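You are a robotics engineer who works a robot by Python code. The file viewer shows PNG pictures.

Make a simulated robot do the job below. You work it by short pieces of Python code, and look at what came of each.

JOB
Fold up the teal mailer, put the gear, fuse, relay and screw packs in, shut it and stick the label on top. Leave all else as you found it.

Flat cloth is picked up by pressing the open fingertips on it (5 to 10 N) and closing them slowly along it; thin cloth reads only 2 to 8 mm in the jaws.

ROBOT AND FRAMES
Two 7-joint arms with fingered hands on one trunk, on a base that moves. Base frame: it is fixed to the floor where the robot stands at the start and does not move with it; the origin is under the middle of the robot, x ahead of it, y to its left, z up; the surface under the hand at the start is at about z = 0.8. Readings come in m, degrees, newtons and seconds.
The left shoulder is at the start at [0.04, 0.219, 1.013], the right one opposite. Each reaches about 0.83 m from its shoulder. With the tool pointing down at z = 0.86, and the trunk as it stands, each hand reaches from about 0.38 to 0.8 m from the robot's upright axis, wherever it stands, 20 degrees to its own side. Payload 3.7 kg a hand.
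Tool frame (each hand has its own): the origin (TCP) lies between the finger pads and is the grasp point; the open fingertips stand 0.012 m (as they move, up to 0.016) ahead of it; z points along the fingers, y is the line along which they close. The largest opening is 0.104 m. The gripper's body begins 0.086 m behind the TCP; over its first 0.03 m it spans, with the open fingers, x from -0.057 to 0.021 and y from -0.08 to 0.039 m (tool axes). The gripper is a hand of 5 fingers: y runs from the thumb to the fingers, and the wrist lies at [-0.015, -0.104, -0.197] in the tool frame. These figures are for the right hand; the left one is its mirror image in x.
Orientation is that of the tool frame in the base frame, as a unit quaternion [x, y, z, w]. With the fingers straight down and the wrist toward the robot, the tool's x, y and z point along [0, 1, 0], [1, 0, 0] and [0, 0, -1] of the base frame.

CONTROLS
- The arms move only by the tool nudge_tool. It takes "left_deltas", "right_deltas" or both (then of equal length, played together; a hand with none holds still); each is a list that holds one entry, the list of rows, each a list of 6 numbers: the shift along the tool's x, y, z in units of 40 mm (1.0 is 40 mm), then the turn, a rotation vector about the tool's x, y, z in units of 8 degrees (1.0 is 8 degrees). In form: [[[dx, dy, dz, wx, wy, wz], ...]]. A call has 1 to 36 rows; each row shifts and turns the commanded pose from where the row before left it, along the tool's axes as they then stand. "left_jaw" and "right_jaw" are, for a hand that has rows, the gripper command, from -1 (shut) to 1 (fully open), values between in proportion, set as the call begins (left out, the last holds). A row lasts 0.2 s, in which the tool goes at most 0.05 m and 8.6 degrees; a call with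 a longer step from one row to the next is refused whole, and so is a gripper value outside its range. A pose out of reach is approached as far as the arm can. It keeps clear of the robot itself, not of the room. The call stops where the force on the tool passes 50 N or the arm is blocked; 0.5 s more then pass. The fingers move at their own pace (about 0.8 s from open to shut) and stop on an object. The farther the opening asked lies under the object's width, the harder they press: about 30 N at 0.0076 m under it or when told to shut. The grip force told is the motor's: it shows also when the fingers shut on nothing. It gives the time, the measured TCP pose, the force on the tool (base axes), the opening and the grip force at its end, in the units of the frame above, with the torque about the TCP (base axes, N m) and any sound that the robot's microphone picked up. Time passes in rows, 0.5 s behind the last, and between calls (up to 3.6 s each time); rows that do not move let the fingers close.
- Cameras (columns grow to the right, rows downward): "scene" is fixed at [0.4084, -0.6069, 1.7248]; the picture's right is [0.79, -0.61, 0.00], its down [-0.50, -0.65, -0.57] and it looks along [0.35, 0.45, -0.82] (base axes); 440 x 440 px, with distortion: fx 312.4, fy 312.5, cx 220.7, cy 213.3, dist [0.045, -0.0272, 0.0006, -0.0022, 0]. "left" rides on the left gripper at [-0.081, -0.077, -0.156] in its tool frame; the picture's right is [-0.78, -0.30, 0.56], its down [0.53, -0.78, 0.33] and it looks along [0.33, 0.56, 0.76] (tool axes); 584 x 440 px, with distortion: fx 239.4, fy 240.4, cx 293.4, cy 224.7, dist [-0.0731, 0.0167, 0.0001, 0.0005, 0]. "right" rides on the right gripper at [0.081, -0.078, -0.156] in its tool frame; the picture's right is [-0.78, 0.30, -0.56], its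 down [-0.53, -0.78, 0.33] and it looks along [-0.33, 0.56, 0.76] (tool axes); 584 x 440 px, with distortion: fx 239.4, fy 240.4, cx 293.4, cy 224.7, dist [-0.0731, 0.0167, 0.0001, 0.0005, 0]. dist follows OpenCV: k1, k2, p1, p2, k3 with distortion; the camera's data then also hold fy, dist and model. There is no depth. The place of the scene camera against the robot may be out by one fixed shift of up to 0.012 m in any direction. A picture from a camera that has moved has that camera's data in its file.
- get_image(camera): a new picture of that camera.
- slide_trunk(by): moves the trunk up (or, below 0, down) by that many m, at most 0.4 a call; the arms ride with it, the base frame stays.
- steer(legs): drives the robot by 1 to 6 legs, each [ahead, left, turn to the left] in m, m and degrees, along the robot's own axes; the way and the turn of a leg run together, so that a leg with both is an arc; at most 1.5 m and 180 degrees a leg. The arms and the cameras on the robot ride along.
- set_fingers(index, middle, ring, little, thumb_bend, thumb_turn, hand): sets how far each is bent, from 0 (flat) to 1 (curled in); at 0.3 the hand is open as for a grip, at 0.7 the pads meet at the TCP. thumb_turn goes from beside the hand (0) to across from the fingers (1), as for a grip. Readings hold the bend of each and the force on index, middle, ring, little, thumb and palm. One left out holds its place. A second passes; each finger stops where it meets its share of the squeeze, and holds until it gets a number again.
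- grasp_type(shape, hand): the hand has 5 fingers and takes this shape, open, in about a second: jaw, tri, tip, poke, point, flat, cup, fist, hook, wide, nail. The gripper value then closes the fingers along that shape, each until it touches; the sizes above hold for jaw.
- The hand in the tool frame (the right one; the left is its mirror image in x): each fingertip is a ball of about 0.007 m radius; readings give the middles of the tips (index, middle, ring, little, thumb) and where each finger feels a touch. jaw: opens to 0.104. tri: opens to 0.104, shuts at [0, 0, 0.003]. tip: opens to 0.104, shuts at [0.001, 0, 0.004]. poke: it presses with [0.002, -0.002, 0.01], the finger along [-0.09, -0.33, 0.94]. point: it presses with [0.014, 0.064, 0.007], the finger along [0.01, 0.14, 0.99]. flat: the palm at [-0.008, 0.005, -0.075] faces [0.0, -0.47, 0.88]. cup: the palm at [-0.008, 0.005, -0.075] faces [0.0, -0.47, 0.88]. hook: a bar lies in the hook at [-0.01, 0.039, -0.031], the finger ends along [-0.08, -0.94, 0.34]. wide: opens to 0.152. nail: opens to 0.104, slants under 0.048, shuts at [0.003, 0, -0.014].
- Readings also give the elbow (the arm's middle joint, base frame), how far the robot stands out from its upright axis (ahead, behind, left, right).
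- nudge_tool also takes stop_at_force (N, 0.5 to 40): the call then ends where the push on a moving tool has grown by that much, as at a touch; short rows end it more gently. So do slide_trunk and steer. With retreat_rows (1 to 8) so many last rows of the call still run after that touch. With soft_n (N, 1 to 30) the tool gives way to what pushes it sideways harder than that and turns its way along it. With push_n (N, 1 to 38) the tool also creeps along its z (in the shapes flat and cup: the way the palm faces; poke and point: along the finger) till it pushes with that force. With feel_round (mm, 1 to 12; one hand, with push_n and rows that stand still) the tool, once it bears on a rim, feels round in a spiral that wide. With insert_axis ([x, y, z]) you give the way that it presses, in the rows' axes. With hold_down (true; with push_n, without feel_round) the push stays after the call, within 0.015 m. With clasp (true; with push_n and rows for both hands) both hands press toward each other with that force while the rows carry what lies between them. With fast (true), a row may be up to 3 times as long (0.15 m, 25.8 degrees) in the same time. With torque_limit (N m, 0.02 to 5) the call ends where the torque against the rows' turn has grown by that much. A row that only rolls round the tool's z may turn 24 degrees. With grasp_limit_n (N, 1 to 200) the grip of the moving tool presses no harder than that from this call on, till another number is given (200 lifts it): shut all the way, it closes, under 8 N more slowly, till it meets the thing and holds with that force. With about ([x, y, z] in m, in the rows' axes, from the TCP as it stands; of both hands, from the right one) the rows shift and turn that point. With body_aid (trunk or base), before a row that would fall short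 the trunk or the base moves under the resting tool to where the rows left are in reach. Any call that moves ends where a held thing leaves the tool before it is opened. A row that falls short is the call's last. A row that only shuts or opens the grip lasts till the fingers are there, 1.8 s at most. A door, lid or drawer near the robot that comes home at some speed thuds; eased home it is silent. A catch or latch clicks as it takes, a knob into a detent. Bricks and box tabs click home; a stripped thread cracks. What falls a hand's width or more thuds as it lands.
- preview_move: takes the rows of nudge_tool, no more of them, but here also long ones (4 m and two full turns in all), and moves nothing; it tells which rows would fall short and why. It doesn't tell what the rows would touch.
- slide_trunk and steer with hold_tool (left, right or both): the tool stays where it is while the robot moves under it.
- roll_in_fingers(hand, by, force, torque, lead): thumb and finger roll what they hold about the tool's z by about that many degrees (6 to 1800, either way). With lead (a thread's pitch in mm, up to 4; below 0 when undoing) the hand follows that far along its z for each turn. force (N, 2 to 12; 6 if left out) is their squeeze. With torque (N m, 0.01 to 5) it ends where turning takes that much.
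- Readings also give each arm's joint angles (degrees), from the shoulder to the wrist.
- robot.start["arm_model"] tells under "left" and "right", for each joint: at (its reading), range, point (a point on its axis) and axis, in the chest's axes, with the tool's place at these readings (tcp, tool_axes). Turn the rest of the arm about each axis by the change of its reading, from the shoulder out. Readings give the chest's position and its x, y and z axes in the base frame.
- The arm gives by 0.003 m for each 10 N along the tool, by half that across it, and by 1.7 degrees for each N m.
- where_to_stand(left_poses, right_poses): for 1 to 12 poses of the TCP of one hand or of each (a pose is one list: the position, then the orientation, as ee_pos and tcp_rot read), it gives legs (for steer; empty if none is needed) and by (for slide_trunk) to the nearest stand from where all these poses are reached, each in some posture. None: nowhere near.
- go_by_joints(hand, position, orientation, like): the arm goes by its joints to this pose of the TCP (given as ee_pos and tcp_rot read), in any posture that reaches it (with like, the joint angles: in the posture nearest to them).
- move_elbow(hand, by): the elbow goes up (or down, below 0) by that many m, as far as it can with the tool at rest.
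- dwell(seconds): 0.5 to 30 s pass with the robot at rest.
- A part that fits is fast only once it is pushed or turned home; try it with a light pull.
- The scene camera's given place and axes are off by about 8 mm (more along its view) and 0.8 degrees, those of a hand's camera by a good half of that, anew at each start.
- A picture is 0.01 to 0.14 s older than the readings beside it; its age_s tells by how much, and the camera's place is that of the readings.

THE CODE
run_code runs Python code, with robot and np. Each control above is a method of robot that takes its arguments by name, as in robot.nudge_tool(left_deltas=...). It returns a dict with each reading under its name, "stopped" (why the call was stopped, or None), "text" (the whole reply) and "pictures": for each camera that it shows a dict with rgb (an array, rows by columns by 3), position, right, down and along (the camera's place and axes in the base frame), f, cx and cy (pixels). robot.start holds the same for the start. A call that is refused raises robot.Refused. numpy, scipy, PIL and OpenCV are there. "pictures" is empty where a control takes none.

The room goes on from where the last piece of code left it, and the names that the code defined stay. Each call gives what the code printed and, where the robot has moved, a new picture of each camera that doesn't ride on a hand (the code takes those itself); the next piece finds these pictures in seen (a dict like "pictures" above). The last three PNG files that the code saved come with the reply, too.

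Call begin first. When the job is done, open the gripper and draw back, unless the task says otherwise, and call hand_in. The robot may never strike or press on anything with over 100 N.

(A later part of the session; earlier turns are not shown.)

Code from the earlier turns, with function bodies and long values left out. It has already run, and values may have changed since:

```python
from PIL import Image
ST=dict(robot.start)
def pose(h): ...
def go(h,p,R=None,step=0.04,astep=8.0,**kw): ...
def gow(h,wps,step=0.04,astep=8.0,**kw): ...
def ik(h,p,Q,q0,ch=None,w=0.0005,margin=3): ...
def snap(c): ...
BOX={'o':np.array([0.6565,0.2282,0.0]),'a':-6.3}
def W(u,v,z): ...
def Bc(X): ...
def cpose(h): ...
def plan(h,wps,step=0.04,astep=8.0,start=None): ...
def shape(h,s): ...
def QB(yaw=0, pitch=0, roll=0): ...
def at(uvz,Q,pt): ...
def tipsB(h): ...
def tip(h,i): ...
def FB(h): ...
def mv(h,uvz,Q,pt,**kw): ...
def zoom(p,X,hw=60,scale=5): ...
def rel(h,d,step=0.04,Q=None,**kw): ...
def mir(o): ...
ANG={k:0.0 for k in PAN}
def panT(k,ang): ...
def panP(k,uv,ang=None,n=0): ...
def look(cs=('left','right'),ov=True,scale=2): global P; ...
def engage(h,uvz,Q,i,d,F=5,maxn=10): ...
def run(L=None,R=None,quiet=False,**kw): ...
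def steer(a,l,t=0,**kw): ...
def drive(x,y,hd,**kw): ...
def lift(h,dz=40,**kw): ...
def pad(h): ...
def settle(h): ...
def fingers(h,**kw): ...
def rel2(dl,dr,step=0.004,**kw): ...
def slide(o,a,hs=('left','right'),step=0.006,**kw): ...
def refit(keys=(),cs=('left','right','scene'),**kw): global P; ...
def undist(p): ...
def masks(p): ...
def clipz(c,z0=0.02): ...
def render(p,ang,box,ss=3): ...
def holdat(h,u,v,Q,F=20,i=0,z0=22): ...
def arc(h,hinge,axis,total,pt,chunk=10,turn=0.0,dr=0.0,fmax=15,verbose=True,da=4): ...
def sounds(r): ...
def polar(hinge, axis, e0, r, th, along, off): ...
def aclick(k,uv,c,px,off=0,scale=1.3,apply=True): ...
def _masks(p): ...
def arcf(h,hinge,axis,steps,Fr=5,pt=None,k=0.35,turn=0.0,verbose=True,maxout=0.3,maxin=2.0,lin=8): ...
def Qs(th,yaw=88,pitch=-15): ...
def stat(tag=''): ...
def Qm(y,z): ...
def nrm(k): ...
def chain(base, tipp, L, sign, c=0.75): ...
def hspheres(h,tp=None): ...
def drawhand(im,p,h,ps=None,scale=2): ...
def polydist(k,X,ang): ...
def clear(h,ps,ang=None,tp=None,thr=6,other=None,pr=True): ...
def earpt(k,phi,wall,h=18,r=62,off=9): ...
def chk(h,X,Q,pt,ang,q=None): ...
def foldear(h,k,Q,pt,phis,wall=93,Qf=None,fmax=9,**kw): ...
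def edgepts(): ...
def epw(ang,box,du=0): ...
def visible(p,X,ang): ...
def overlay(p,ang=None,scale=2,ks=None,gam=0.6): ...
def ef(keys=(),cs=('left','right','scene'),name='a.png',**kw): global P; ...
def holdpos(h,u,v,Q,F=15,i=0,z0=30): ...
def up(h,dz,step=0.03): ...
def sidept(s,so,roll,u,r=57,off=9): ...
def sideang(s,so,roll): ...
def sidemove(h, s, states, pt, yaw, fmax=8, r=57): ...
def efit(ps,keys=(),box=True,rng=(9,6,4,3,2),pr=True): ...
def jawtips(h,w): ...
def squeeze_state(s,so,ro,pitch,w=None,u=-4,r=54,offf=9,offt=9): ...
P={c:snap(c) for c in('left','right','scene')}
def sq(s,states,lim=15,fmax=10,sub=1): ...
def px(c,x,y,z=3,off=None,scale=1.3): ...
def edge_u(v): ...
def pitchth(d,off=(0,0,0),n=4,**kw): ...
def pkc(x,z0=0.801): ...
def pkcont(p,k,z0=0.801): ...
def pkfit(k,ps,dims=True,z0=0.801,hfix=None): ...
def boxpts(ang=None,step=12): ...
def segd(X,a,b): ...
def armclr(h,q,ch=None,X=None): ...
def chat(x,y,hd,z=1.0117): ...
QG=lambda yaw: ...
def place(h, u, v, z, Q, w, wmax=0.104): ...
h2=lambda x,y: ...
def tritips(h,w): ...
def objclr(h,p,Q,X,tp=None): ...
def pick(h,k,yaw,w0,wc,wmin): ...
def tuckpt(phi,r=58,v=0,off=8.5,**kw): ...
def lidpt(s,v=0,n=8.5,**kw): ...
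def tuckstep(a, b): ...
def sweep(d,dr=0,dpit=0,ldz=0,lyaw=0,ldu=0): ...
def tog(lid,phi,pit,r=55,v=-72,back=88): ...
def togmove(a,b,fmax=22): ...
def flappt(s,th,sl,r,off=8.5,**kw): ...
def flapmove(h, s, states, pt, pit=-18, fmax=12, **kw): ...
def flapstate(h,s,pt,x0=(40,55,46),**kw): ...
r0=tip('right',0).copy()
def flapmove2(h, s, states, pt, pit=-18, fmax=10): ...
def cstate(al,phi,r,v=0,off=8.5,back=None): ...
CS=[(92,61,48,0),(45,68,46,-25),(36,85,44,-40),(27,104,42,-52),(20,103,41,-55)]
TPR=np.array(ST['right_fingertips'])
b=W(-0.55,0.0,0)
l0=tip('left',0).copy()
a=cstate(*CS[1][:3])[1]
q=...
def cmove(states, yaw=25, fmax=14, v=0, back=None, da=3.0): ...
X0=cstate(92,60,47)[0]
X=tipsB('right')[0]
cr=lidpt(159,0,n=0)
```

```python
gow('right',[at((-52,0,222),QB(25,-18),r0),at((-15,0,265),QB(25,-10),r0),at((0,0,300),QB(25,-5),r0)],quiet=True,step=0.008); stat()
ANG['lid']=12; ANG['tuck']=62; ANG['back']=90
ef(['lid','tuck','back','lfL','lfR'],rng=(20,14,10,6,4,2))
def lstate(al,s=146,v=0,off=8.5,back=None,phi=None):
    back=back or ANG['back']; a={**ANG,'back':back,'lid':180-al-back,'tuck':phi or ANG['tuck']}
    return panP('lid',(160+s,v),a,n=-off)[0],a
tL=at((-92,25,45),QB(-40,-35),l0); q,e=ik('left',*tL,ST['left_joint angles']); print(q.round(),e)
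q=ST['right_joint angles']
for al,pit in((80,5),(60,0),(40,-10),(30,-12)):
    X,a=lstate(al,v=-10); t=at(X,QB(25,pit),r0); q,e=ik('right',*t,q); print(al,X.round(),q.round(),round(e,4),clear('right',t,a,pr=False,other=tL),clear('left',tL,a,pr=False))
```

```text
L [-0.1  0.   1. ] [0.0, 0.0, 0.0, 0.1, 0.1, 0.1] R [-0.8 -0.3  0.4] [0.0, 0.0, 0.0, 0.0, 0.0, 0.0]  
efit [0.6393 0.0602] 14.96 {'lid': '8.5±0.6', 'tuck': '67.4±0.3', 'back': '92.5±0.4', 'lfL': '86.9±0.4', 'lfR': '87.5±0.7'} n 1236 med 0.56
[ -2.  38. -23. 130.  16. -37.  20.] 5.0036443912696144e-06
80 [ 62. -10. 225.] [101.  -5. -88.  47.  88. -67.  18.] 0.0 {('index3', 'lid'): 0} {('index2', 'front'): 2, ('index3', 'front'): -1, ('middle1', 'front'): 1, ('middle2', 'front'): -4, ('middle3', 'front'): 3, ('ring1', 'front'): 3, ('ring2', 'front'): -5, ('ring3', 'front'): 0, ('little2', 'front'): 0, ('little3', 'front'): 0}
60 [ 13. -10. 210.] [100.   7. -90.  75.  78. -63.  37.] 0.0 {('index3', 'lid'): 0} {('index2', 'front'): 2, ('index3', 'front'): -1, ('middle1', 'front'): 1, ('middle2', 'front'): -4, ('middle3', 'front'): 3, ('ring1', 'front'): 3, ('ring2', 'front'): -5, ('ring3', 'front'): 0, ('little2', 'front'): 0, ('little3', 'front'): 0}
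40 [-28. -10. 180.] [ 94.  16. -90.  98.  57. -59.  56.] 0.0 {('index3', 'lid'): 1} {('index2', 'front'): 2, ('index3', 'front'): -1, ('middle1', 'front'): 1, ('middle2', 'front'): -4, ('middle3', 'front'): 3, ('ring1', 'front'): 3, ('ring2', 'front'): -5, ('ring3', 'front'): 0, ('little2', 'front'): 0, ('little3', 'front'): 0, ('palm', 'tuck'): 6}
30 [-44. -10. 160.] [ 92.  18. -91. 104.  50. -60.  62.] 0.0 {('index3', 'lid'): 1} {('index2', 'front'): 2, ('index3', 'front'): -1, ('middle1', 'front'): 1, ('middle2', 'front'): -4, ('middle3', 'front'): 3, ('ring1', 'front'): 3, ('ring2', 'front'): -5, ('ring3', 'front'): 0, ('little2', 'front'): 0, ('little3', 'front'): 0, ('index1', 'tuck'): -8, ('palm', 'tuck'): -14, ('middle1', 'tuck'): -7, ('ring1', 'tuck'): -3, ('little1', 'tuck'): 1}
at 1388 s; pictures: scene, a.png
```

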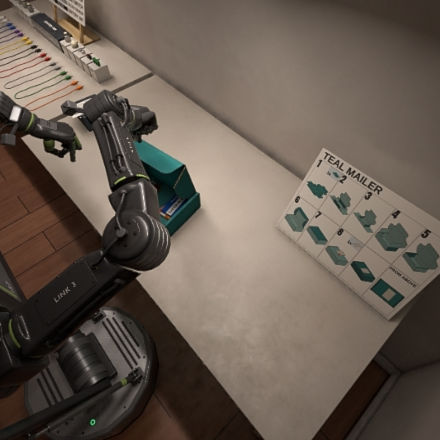

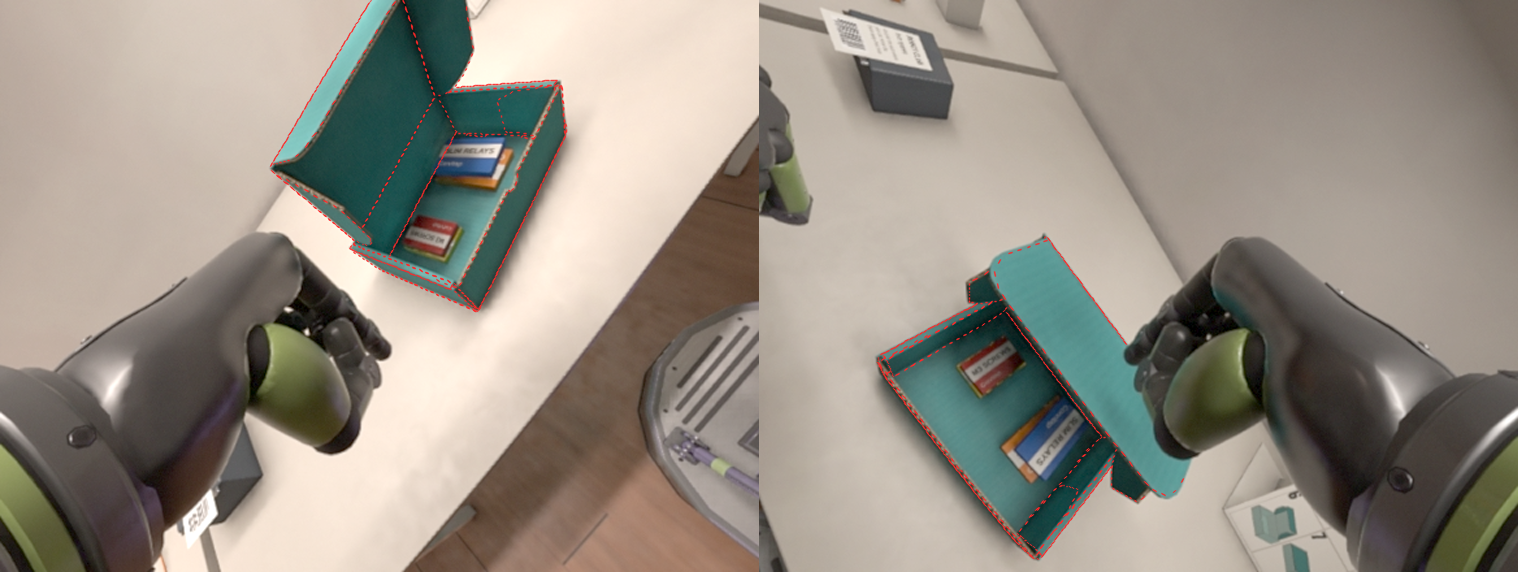

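```python
def lmove(states,yaw=25,fmax=9,v=0,back=None,da=3.0):
    # al, s, off, pitch
    for a,b in zip(states[:-1],states[1:]):
        a=np.array(a,float);b=np.array(b,float); n=max(2,int(np.ceil(abs(b[0]-a[0])/da)))
        path=[at(lstate(x[0],x[1],v=v,off=x[2],back=back)[0],QB(yaw,x[3]),r0) for x in np.linspace(a,b,n+1)[1:]]
        run(R=path,quiet=True); stat(str(b[:2])); err=np.linalg.norm(pose('right')[0]-path[-1][0])
        if np.linalg.norm(FB('right'))>fmax or ST['stopped'] or err>0.012: print('ABORT',err); return False
    return True
X0=lstate(79,150,off=17)[0]; print(X0)
gow('right',[at((55,0,285),QB(25,3),r0),at(X0+[0,0,25],QB(25,5),r0),at(X0,QB(25,5),r0)],quiet=True,step=0.02); stat()
ok=lmove([(79,150,15,5),(68,145,8.5,4),(58,140,8.5,0),(46,137,8.5,-5)])
ANG.update(lstate(47)[1]); ef(['lid','tuck','lfL','lfR'],rng=(16,10,6,4,2)); print(tipsB('right')[0])
```

```text
[ 66.5964   0.     229.9106]
 L [0.2 0.7 0.1] [0.0, 0.1, 0.1, 0.1, 0.1, 0.0] R [ 0.5  0.8 -0.2] [0.1, 0.0, 0.1, 0.1, 0.1, 0.0]  
[ 68. 145.] L [ 0.1  0.1 -0.5] [0.0, 0.0, 0.1, 0.0, 0.1, 0.1] R [0.8 0.1 0.1] [0.9, 0.0, 0.0, 0.0, 0.0, 0.0]  
[ 58. 140.] L [ 0.1 -0.9 -0.2] [0.0, 0.0, 0.0, 0.0, 0.0, 0.0] R [0.9 0.5 2.1] [1.9, 0.1, 0.0, 0.1, 0.1, 0.0]  
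[ 46. 137.] L [ 0.  -0.3 -0.4] [0.0, 0.0, 0.0, 0.0, 0.0, 0.0] R [ 1.1 -0.8  2. ] [2.0, 0.0, 0.1, 0.1, 0.1, 0.1]  
efit [0.6404 0.06  ] 14.7 {'lid': '41.3±0.1', 'tuck': '68.4±0.5', 'lfL': '87.4±0.6', 'lfR': '88.1±1.9'} n 762 med 0.48
[-15.1  -1.4 181.6]
at 1394 s; pictures: scene, a.png
```

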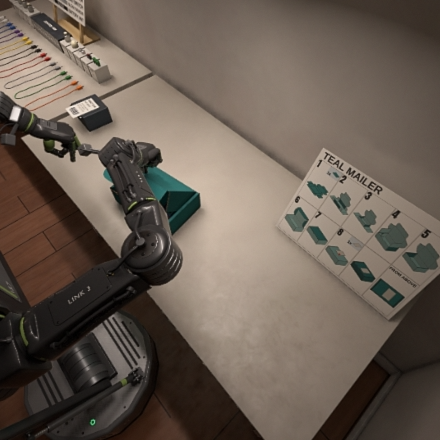

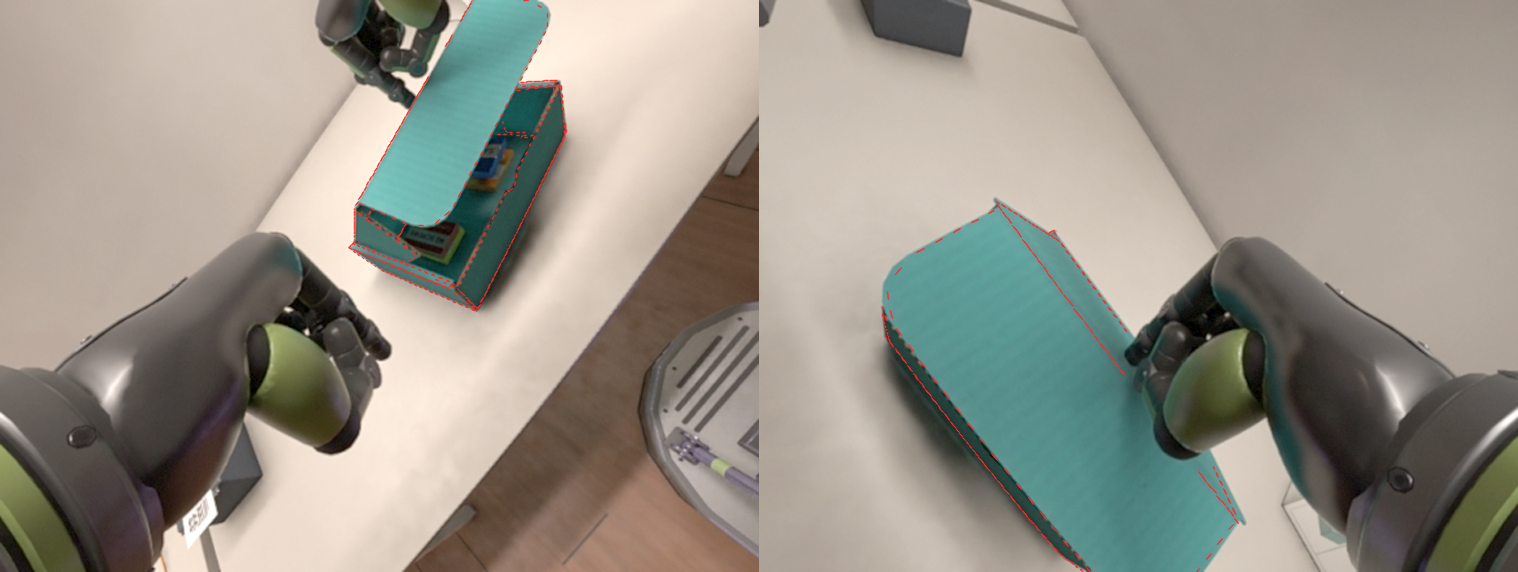

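```python
ok=lmove([(46,137,8.5,-5),(72,145,12,0)])
rel('right',(0,0,70),quiet=True); shape('right','tri')
ANG['lid']=22; ef(['lid','tuck','back'],rng=(20,14,10,6,4,2))
YW=18
def two(al,phi,w,r=46,back=None,yaw=YW,v=0,offt=8.5,offf=8.5):
    T_,a=cstate(al,phi,r,v=v,off=offt,back=back); TT=tritips('right',w); TT[[0,1],0]=[0.008,-0.0085]
    def pz(p):
        Q=QB(yaw,p); pp,_=at(T_,Q,TT[4]); return pp,Q
    R_,t_=panT('lid',a)
    def f(p):
        pp,Q=pz(p); F=Bc(pp+Q.apply(TT[0]))*1000; loc=R_.T@(F-t_); return loc[2]-1.5+offf
    from scipy.optimize import brentq
    p=brentq(f,-85,45); pp,Q=pz(p); F=Bc(pp+Q.apply(TT[0]))*1000
    return (pp,Q),a,p,(R_.T@(F-t_))[0]-160,TT
q=ST['right_joint angles']; tLs=at((94,0,52),QB(-62,20),l0)
for al,phi,w in((62,68,0.066),(52,68,0.056),(44,70,0.05),(36,86,0.05),(28,101,0.05),(19,100,0.05)):
    t,a,p,s_,TT=two(al,phi,w,back=91); q,e=ik('right',*t,q); print(al,phi,'pitch %.0f s %.0f'%(p,s_),q.round(),round(e,4),clear('right',t,a,TT,pr=False,other=tLs),'|',clear('left',tLs,a,pr=False) if al in(44,28) else '')
print(ik('left',*tLs,ST['left_joint angles']))
```

```text
[ 72. 145.] L [-1.4 -0.3  0.1] [0.0, 0.0, 0.0, 0.0, 0.0, 0.0] R [0. 0. 0.] [0.0, 0.0, 0.0, 0.1, 0.0, 0.0]  
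efit [0.6394 0.0594] 14.94 {'lid': '22.5±0.2', 'tuck': '67.4±0.3', 'back': '90.2±0.2'} n 1091 med 0.36
Traceback (most recent call last):
  File "code197", line 17, in <module>
    t,a,p,s_,TT=two(al,phi,w,back=91); q,e=ik('right',*t,q); print(al,phi,'pitch %.0f s %.0f'%(p,s_),q.round(),round(e,4),clear('right',t,a,TT,pr=False,other=tLs),'|',clear('left',tLs,a,pr=False) if al in(44,28) else '')
                ~~~^^^^^^^^^^^^^^^^^^
  File "code197", line 13, in two
    p=brentq(f,-85,45); pp,Q=pz(p); F=Bc(pp+Q.apply(TT[0]))*1000
ValueError: f(a) and f(b) must have different signs
at 1400 s; pictures: scene, a.png
```

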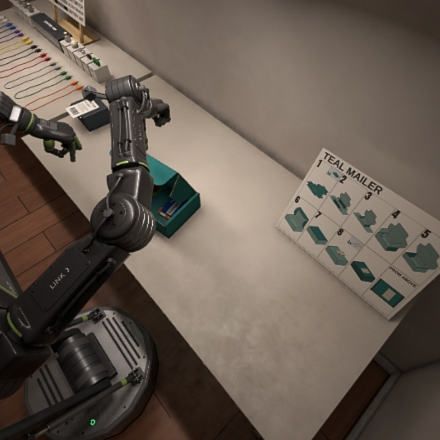

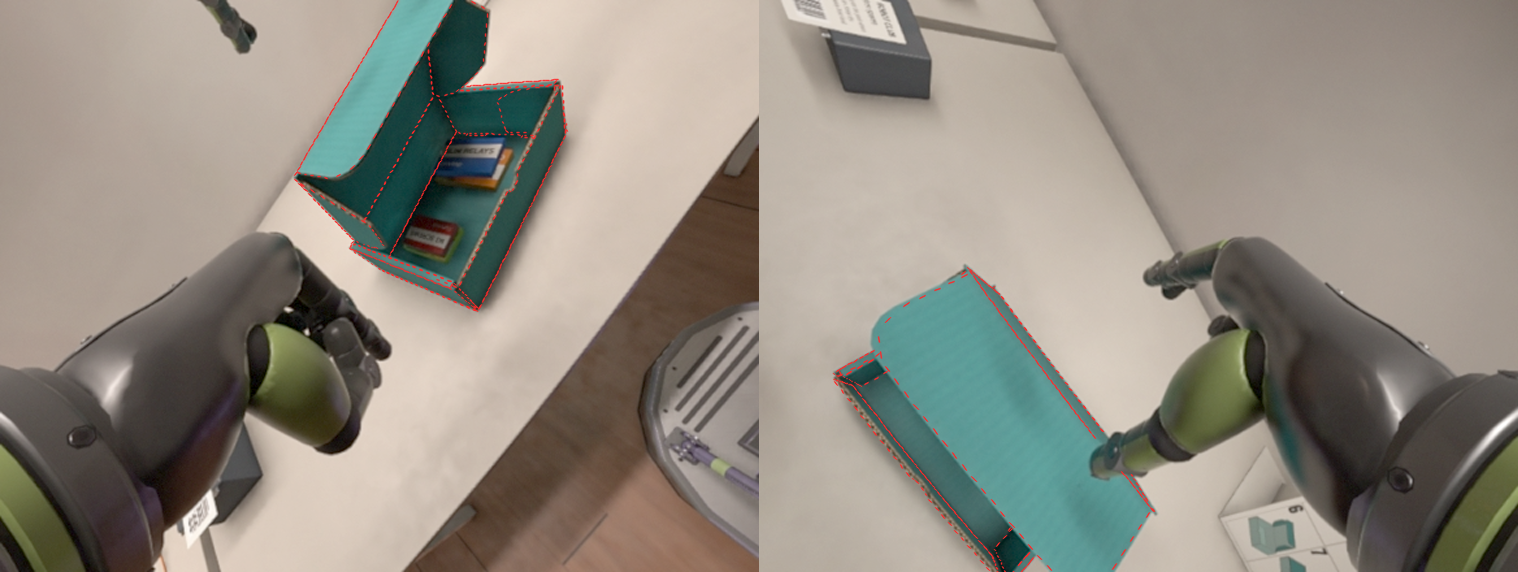

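```python
from scipy.optimize import brentq
def two(al,phi,w,r=46,back=None,yaw=YW,v=0,offt=8.5,offf=8.5):
    T_,a=cstate(al,phi,r,v=v,off=offt,back=back); TT=tritips('right',w); TT[[0,1],0]=[0.008,-0.0085]
    def pz(p):
        Q=QB(yaw,p); pp,_=at(T_,Q,TT[4]); return pp,Q
    R_,t_=panT('lid',a)
    def loc(p):
        pp,Q=pz(p); return R_.T@(Bc(pp+Q.apply(TT[0]))*1000-t_)
    f=lambda p: loc(p)[2]-1.5+offf
    ps=np.arange(70,-90,-4.); fs=np.array([f(p) for p in ps]); i=np.where(fs[:-1]*fs[1:]<0)[0][0]
    p=brentq(f,ps[i+1],ps[i]); return pz(p),a,p,loc(p)[0]-160,TT
q=ST['right_joint angles']; tLs=at((94,0,52),QB(-62,20),l0)
for al,phi,w in((62,68,0.056),(52,68,0.054),(44,70,0.052),(36,86,0.048),(28,101,0.046),(19,100,0.046)):
    t,a,p,s_,TT=two(al,phi,w,back=91); q,e=ik('right',*t,q); print(al,phi,'pitch %.0f s %.0f'%(p,s_),q.round(),round(e,4),clear('right',t,a,TT,pr=False,other=tLs),'|',clear('left',tLs,a,pr=False) if al in(44,28) else '')
print(ik('left',*tLs,ST['left_joint angles']))
```

```text
62 68 pitch 12 s 140 [105.  -3. -93.  62.  90. -74.  38.] 0.0 {('index3', 'lid'): 0, ('middle3', 'lid'): 4, ('thumb3', 'tuck'): 0, ('ring2', 'oth_cam'): -13} | 
52 68 pitch 1 s 143 [104.   6. -95.  85.  75. -66.  56.] 0.0 {('index3', 'lid'): 0, ('middle3', 'lid'): 3, ('thumb3', 'tuck'): 0, ('little1', 'oth_cam'): -16} | 
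44 70 pitch -9 s 146 [101.  11. -96. 100.  57. -64.  72.] 0.0 {('index3', 'lid'): 0, ('middle3', 'lid'): 3, ('thumb3', 'tuck'): 0, ('little1', 'oth_cam'): 4} | {('index3', 'back'): 4, ('thumb2', 'back'): 5, ('thumb2', 'lid'): 3, ('thumb3', 'lid'): 4}
36 86 pitch -30 s 148 [ 89.  16. -99. 116.  17. -69.  90.] 0.0 {('index3', 'lid'): 0, ('middle3', 'lid'): 2, ('index3', 'tuck'): 6, ('thumb3', 'tuck'): 0} | 
28 101 pitch -44 s 143 [  80.   17. -105.  117.  -11.  -72.   99.] 0.0 {('index3', 'lid'): 0, ('middle3', 'lid'): 2, ('thumb3', 'tuck'): 0} | {('index3', 'back'): 4, ('thumb2', 'back'): 5, ('thumb2', 'lid'): 4, ('thumb3', 'lid'): 5}
19 100 pitch -51 s 141 [  74.   17. -110.  115.  -27.  -75.  104.] 0.0 {('index3', 'lid'): 0, ('middle3', 'lid'): 1, ('thumb3', 'tuck'): 0} | 
(array([ 74.661 ,  10.4805, -56.9628,  39.1459,  65.0674, -81.0235, -28.4453]), np.float64(1.215733972573187e-05))
at 1400 s; pictures: none, as the robot has not moved
```

```python
WJ=0.05
t,a,p,s_,TT=two(67,67,0.056,back=90.5,offt=12,offf=10); print(p,s_,ik('right',*t,ST['right_joint angles'])[1])
go('right',t[0]+[0,0,0.03],t[1],quiet=True,right_jaw=2*0.056/0.104-1,grasp_limit_n=40); go('right',*t,quiet=True,step=0.008); stat()
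def tmove(states,w,back=91,fmax=12,da=2.0,**kw):
    path=[]
    for a,b in zip(states[:-1],states[1:]):
        a=np.array(a,float);b=np.array(b,float); n=max(2,int(np.ceil(max(abs(b[0]-a[0]),abs(b[1]-a[1])/2)/da)))
        path+=[two(x[0],x[1],w,r=x[2],back=back,offt=x[3])[0] for x in np.linspace(a,b,n+1)[1:]]
    run(R=path,quiet=True,**kw); stat(str(b[:2])); err=np.linalg.norm(pose('right')[0]-path[-1][0]); print('   err %.1f'%(err*1000),tipsB('right')[[0,4]].round().tolist())
    ANG.update(cstate(b[0],b[1],46,back=back)[1]); return np.linalg.norm(FB('right'))<fmax and not ST['stopped']
ok=tmove([(67,67,46,12),(54,67,46,10)],0.056)
ok=tmove([(54,67,46,10),(42,69,46,8.5)],0.053,right_jaw=2*0.052/0.104-1)
ef(['lid','tuck','back'],rng=(14,10,6,4,2))
for v in(10,25):
  for yaw,pit in((-62,20),(-62,12),(-72,15),(-52,22)):
    tLs=at((92,v,52),QB(yaw,pit),l0); print(v,yaw,pit,round(ik('left',*tLs,ST['left_joint angles'])[1],4),clear('left',tLs,pr=False,other=pose('right')))
```

```text
17.46967467193976 143.18584435487912 1.1424469518476634e-06
 L [ 0.8 -0.1 -0.2] [0.0, 0.1, 0.0, 0.1, 0.1, 0.0] R [-0.3  0.2  0. ] [0.0, 0.1, 0.0, 0.1, 0.1, 0.0]  
[54. 67.] L [0.1 0.4 0. ] [0.1, 0.0, 0.0, 0.0, 0.0, 0.0] R [ 0.9 -1.3  1.4] [0.8, 0.1, 0.1, 0.1, 0.9, 0.0]  
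   err 2.3 [[4.0, 29.0, 198.0], [-60.0, -1.0, 207.0]]
[42. 69.] L [ 0.4  1.  -0.1] [0.1, 0.0, 0.1, 0.0, 0.0, 0.1] R [0.6 0.2 1.1] [1.2, 0.0, 0.0, 0.0, 0.9, 0.0]  
   err 1.3 [[-28.0, 28.0, 182.0], [-76.0, 2.0, 174.0]]
efit [0.64   0.0602] 14.6 {'lid': '48.3±0.4', 'tuck': '66.4±0.8', 'back': '90.6±0.3'} n 847 med 0.43
10 -62 20 0.0 {('index3', 'back'): 2, ('thumb2', 'back'): 5, ('thumb3', 'back'): 6, ('thumb2', 'lid'): 2, ('thumb3', 'lid'): 3, ('cam', 'oth_middle1'): 1}
10 -62 12 0.0 {('index2', 'back'): 6, ('index3', 'back'): 2, ('thumb2', 'back'): 3, ('thumb3', 'back'): 4, ('thumb2', 'lid'): -2, ('thumb3', 'lid'): -1, ('cam', 'oth_middle1'): -19}
10 -72 15 0.0 {('index2', 'back'): 4, ('index3', 'back'): 2, ('thumb2', 'back'): 4, ('thumb3', 'back'): 5, ('thumb2', 'lid'): 1, ('thumb3', 'lid'): 2, ('cam', 'oth_middle1'): -10}
10 -52 22 0.0 {('index3', 'back'): 2, ('thumb2', 'back'): 5, ('thumb2', 'lid'): 1, ('thumb3', 'lid'): 2, ('cam', 'oth_little1'): 18}
25 -62 20 0.0 {('index3', 'back'): 2, ('thumb2', 'back'): 5, ('thumb3', 'back'): 6, ('thumb2', 'lid'): 2, ('thumb3', 'lid'): 3, ('cam', 'oth_middle1'): -5}
25 -62 12 0.0 {('index2', 'back'): 6, ('index3', 'back'): 2, ('thumb2', 'back'): 3, ('thumb3', 'back'): 4, ('thumb2', 'lid'): -2, ('thumb3', 'lid'): -1, ('cam', 'oth_middle1'): -9}
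25 -72 15 0.0 {('index2', 'back'): 4, ('index3', 'back'): 2, ('thumb2', 'back'): 4, ('thumb3', 'back'): 5, ('thumb2', 'lid'): 1, ('thumb3', 'lid'): 2, ('cam', 'oth_middle1'): 0}
25 -52 22 0.0 {('index3', 'back'): 2, ('thumb2', 'back'): 5, ('thumb2', 'lid'): 1, ('thumb3', 'lid'): 2, ('cam', 'oth_middle1'): 10}
at 1408 s; pictures: scene, a.png
```

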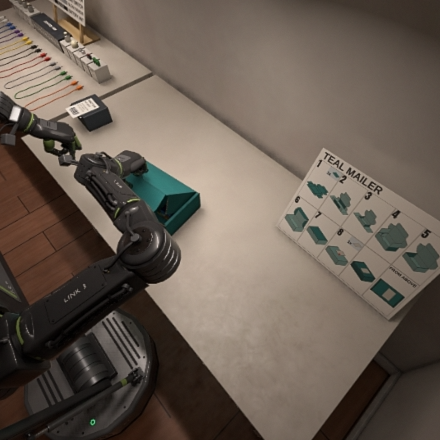

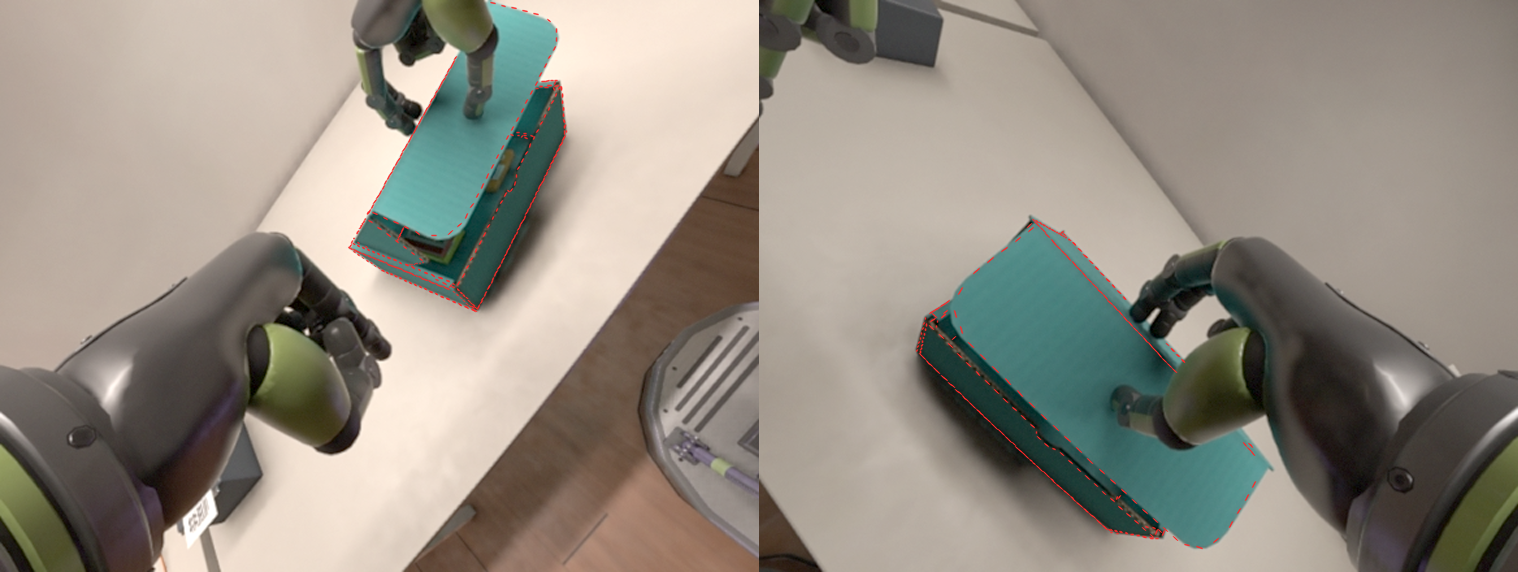

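```python
ok=tmove([(42,69,46,8.5),(38,78,46,8.5)],0.051,right_jaw=2*0.05/0.104-1,back=90.5)
QL=QB(-52,24); WP=[at((20,240,190),QB(-45,10),l0),at((110,170,120),QL,l0),at((122,60,80),QL,l0),at((112,12,54),QL,l0)]
path=plan('left',WP,0.02,6); q=ST['left_joint angles']; bad=0
for t in path:
    q,e=ik('left',*t,q); c=clear('left',t,pr=False,other=pose('right'),thr=8)
    if c or e>0.002: print((Bc(t[0])*1000).round(),round(e,4),c); bad+=1
print(len(path),bad,q.round())
ef(['lid','tuck','back'],rng=(9,6,4,2))
```

```text
[38. 78.] L [ 0.  -0.3  0.6] [0.1, 0.0, 0.0, 0.0, 0.0, 0.1] R [-1.5 -0.7  1.8] [0.0, 0.0, 0.0, 0.1, 2.0, 0.0]  
   err 1.9 [[-31.0, 28.0, 174.0], [-87.0, -1.0, 153.0]]
24 0 [ 82.   0. -55.  12.  61. -78. -32.]
efit [0.64   0.0596] 14.74 {'lid': '50.5±0.4', 'tuck': '74.3±0.7', 'back': '91.8±0.3'} n 858 med 0.48
at 1409 s; pictures: scene, a.png
```

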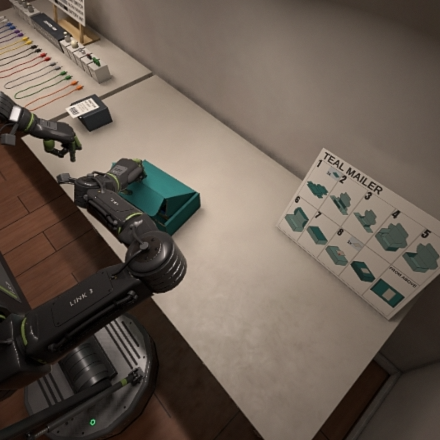

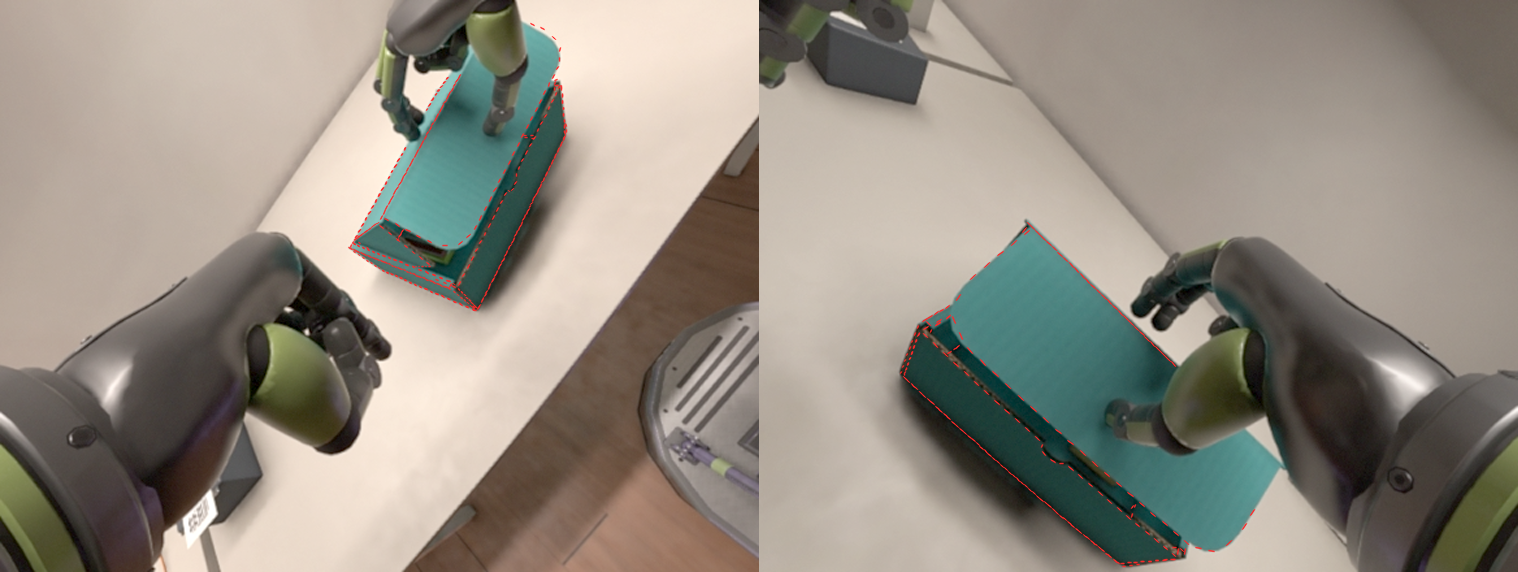

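```python
QL=QB(-52,22); WP=[at((20,240,190),QB(-45,10),l0),at((105,170,120),QL,l0),at((114,60,82),QL,l0),at((104,10,54),QL,l0)]
gow('left',WP,step=0.025,quiet=True); stat(); print(tipsB('left')[0],ST['left_joint angles'])
mv('left',(90,8,52),QL,l0,step=0.004,quiet=True); stat(); print(tipsB('left')[0])
ef(['lid','tuck','back'],rng=(9,6,4,2))
```

```text
L [-0.6 -1.1 -0.4] [0.0, 0.1, 0.0, 0.0, 0.0, 0.0] R [-0.9  0.4  1.7] [0.0, 0.1, 0.0, 0.0, 1.8, 0.0]  
[103.4   9.4  55.3] [74.9, 8.7, -52.1, 35.3, 57.9, -82.5, -21.9]
 L [ 0.2 -0.9  0.3] [0.0, 0.1, 0.0, 0.0, 0.0, 0.1] R [-1.5  0.8  2.2] [0.1, 0.1, 0.0, 0.1, 1.8, 0.0]  
[90.2  7.  52.4]
efit [0.64   0.0594] 14.93 {'lid': '51.1±0.2', 'tuck': '72.1±0.9', 'back': '90.5±0.2'} n 537 med 0.46
at 1415 s; pictures: scene, a.png
```

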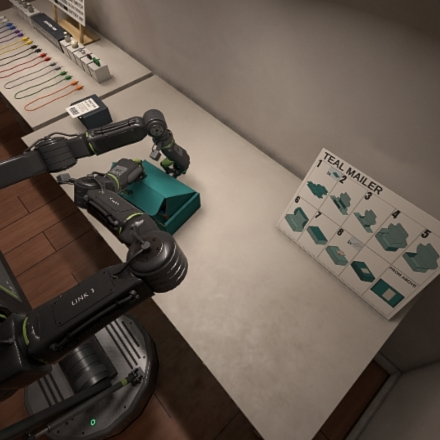

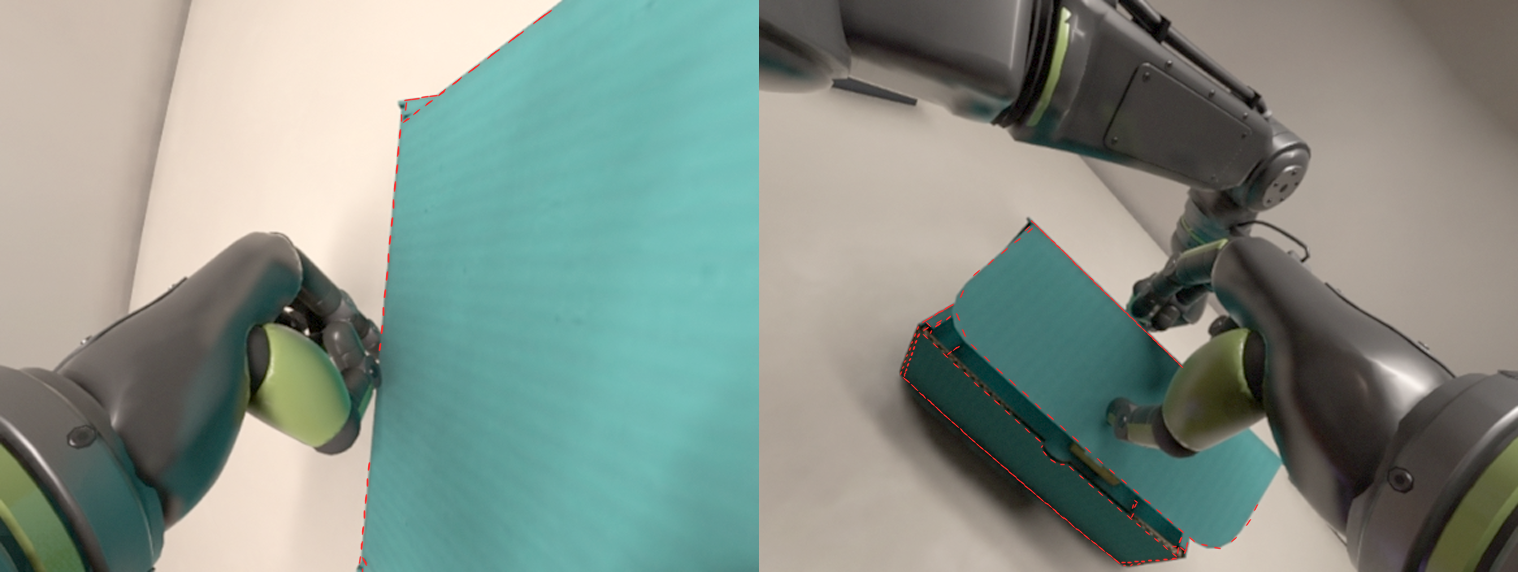

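```python
ok=tmove([(38,78,46,8.5),(33,92,46,8.5),(29,100,46,8.5)],0.05,back=90)
ANG['tuck']=95
ef(['lid','tuck','back'],rng=(12,9,6,4,2))
def tipinfo():
    print('alpha %.1f'%(180-ANG['lid']-ANG['back']),'tuck tip',panP('tuck',(391,0),n=-1.5)[0].round(1),'front top inner',panP('front',(-160,50),n=1.5)[0].round(1))
tipinfo(); look(('right',),ov=False)
```

```text
[ 29. 100.] L [ 1.2 -0.7  0. ] [1.3, 0.1, 0.0, 0.0, 0.0, 0.1] R [-3.3 -0.4  1.4] [0.0, 0.1, 0.0, 0.0, 3.0, 0.0]  
   err 4.1 [[-34.0, 23.0, 149.0], [-83.0, -2.0, 111.0]]
efit [0.6445 0.0607] 15.39 {'lid': '61.5±0.2', 'tuck': '88.6±0.5', 'back': '91.1±0.2'} n 578 med 0.49
alpha 27.4 tuck tip [-96.7   0.   90.4] front top inner [-84.1  50.   79.5]
at 1417 s; pictures: scene, a.png, right.png
```

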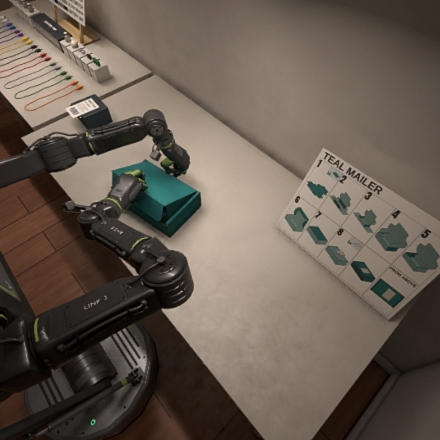

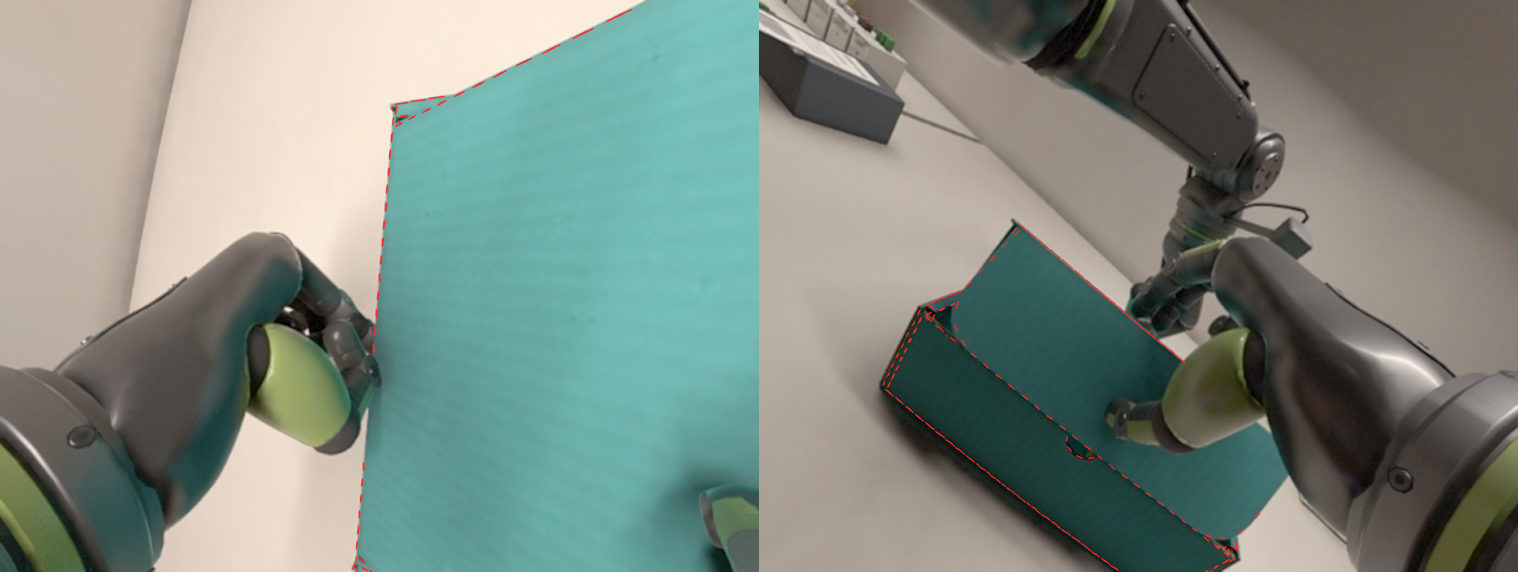

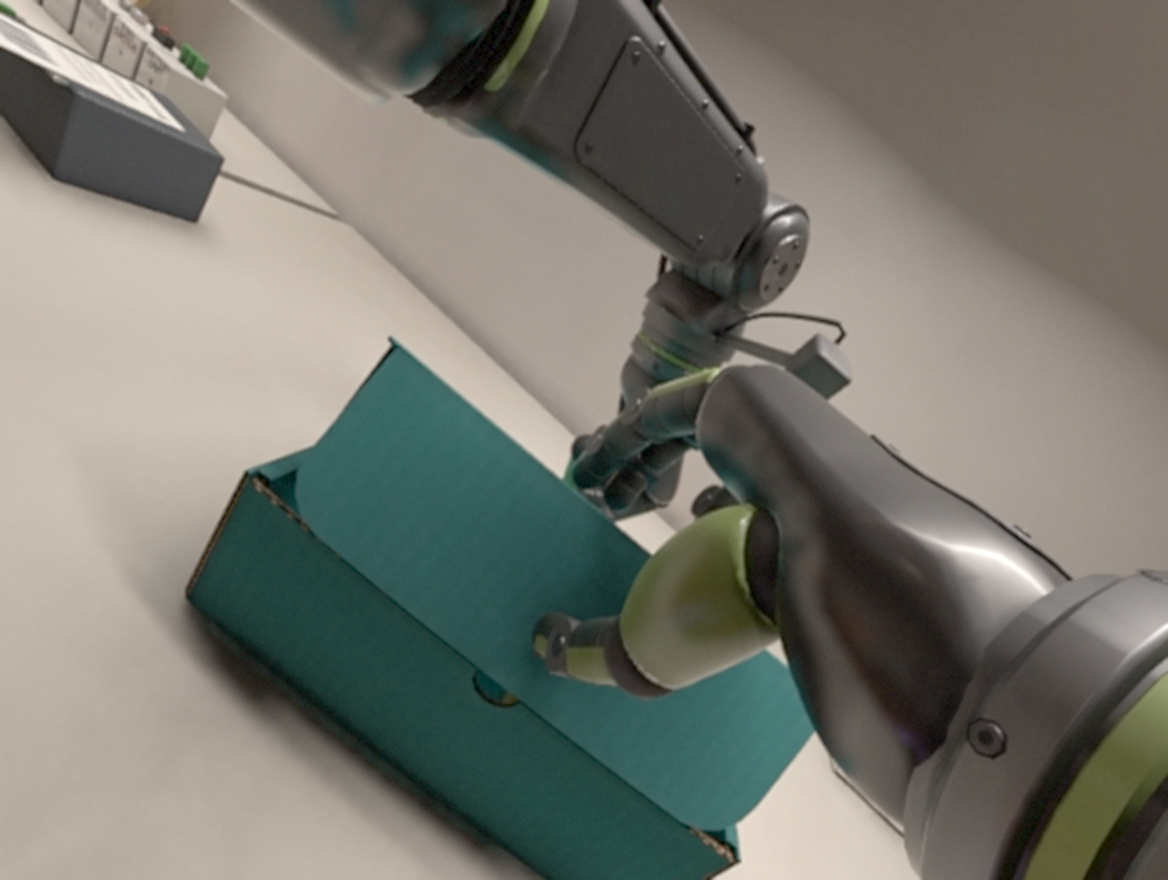

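```python
p,Q=cpose('right'); TT=two(28,100,0.05)[4]
print('now cmd thumb',(Bc(p+Q.apply(TT[4]))*1000).round(1),'index',(Bc(p+Q.apply(TT[0]))*1000).round(1))
t,a,pit,s_,TT=two(28.3,107,0.05,r=46,back=90.5); print('new cmd thumb',(Bc(t[0]+t[1].apply(TT[4]))*1000).round(1),'index',(Bc(t[0]+t[1].apply(TT[0]))*1000).round(1),pit)
go('right',*t,step=0.003,astep=2,quiet=True); stat(); print(tipsB('right')[[0,4]])
ANG['tuck']=100
ef(['lid','tuck','back'],rng=(12,9,6,4,2)); tipinfo(); look(('right',),ov=False)
```

```text
now cmd thumb [-84.8   0.6 115.9] index [-35.8  24.9 152. ]
new cmd thumb [-76.    0.  111.4] index [-27.3  24.8 147.6] -35.063130137293506
 L [3.  0.4 0.3] [2.9, 0.0, 0.1, 0.1, 0.1, 0.0] R [-2.9 -0.3  2.4] [0.0, 0.0, 0.0, 0.1, 3.6, 0.1]  
[[-30.5  24.3 147.4]
 [-79.    0.4 111.7]]
efit [0.6426 0.0608] 15.32 {'lid': '63.1±0.2', 'tuck': '93.4±0.4', 'back': '89.6±0.2'} n 610 med 0.48
alpha 27.3 tuck tip [-89.3   0.   87.2] front top inner [-84.1  50.   79.5]
at 1418 s; pictures: scene, a.png, right.png
```

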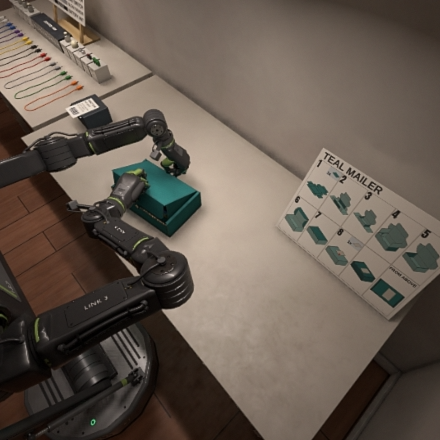

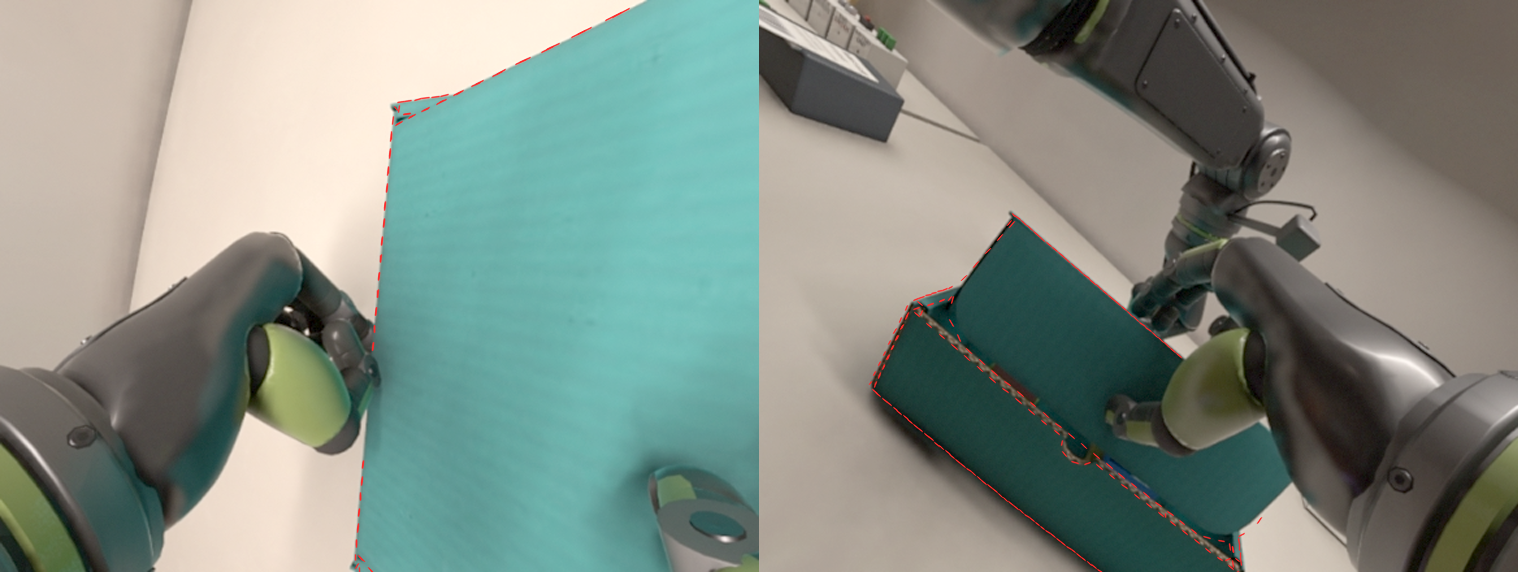

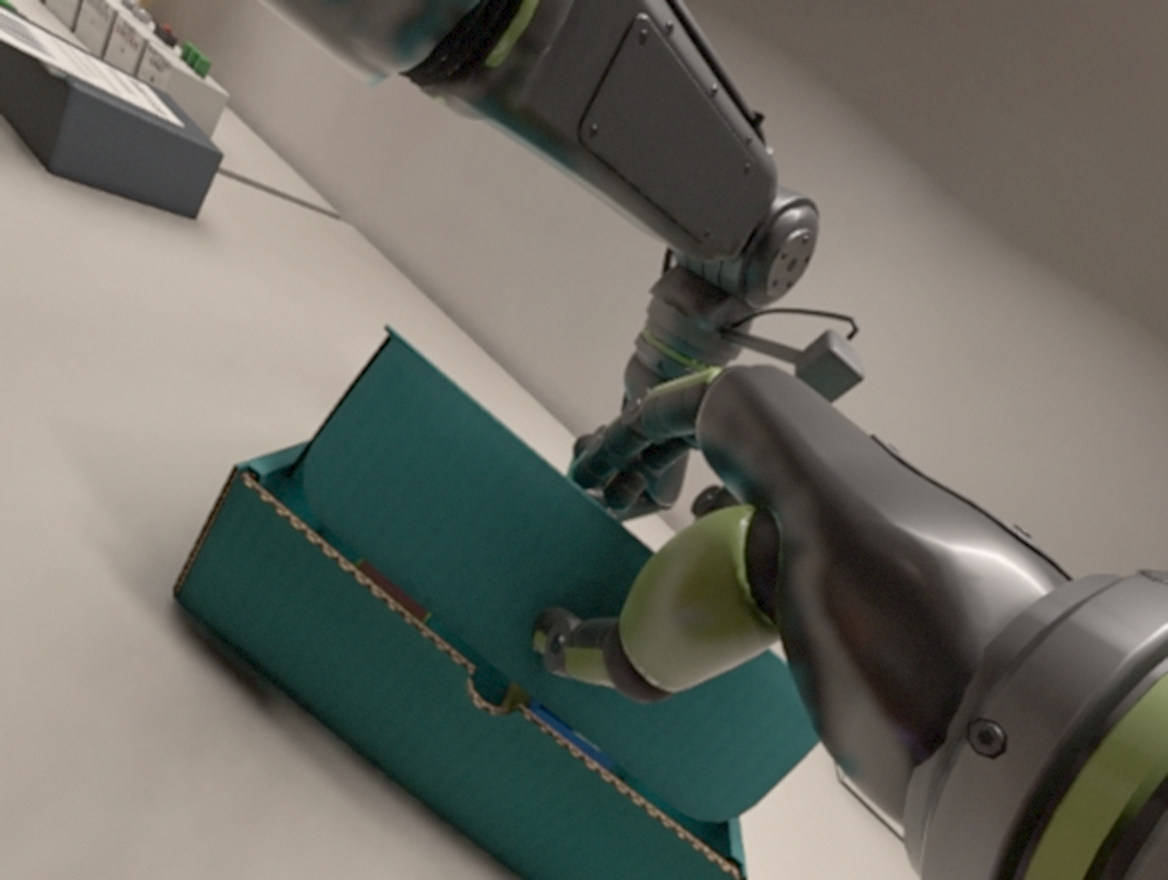

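```python
rel('right',(6,0,-1),step=0.003,quiet=True); stat(); print(tipsB('right')[[0,4]])
A1=snap('right')
r=rel('right',(-1,0,-11),step=0.003,quiet=True,stop_at_force=4); stat(); print(tipsB('right')[[0,4]])
ANG['tuck']=100; ANG['lid']+=3
ef(['lid','tuck','back'],rng=(12,9,6,4,2)); tipinfo()
Image.fromarray(np.hstack([zoom(x,W(-0.084,0.05,0.08)[None],90,4) for x in(A1,P['right'])])).save('b.png')
```

```text
L [ 3.  -0.4 -0.1] [3.1, 0.1, 0.1, 0.1, 0.0, 0.0] R [-4.1 -0.7  2.1] [0.0, 0.0, 0.0, 0.0, 4.7, 0.0]  
[[-23.3  24.5 146.3]
 [-72.2  -1.5 108.5]]
 L [ 3.4 -0.6 -0.4] [3.3, 0.0, 0.0, 0.1, 0.0, 0.0] R [-4.7 -0.5  2.2] [0.1, 0.0, 0.1, 0.0, 4.5, 0.0]  
[[-23.7  22.7 134. ]
 [-71.7  -2.1  98.8]]
efit [0.6437 0.0615] 15.2 {'lid': '65.8±0.2', 'tuck': '102.3±0.5', 'back': '90.5±0.1'} n 617 med 0.47
alpha 23.7 tuck tip [-80.    0.   73.2] front top inner [-84.1  50.   79.5]
at 1421 s; pictures: scene, a.png, b.png
```

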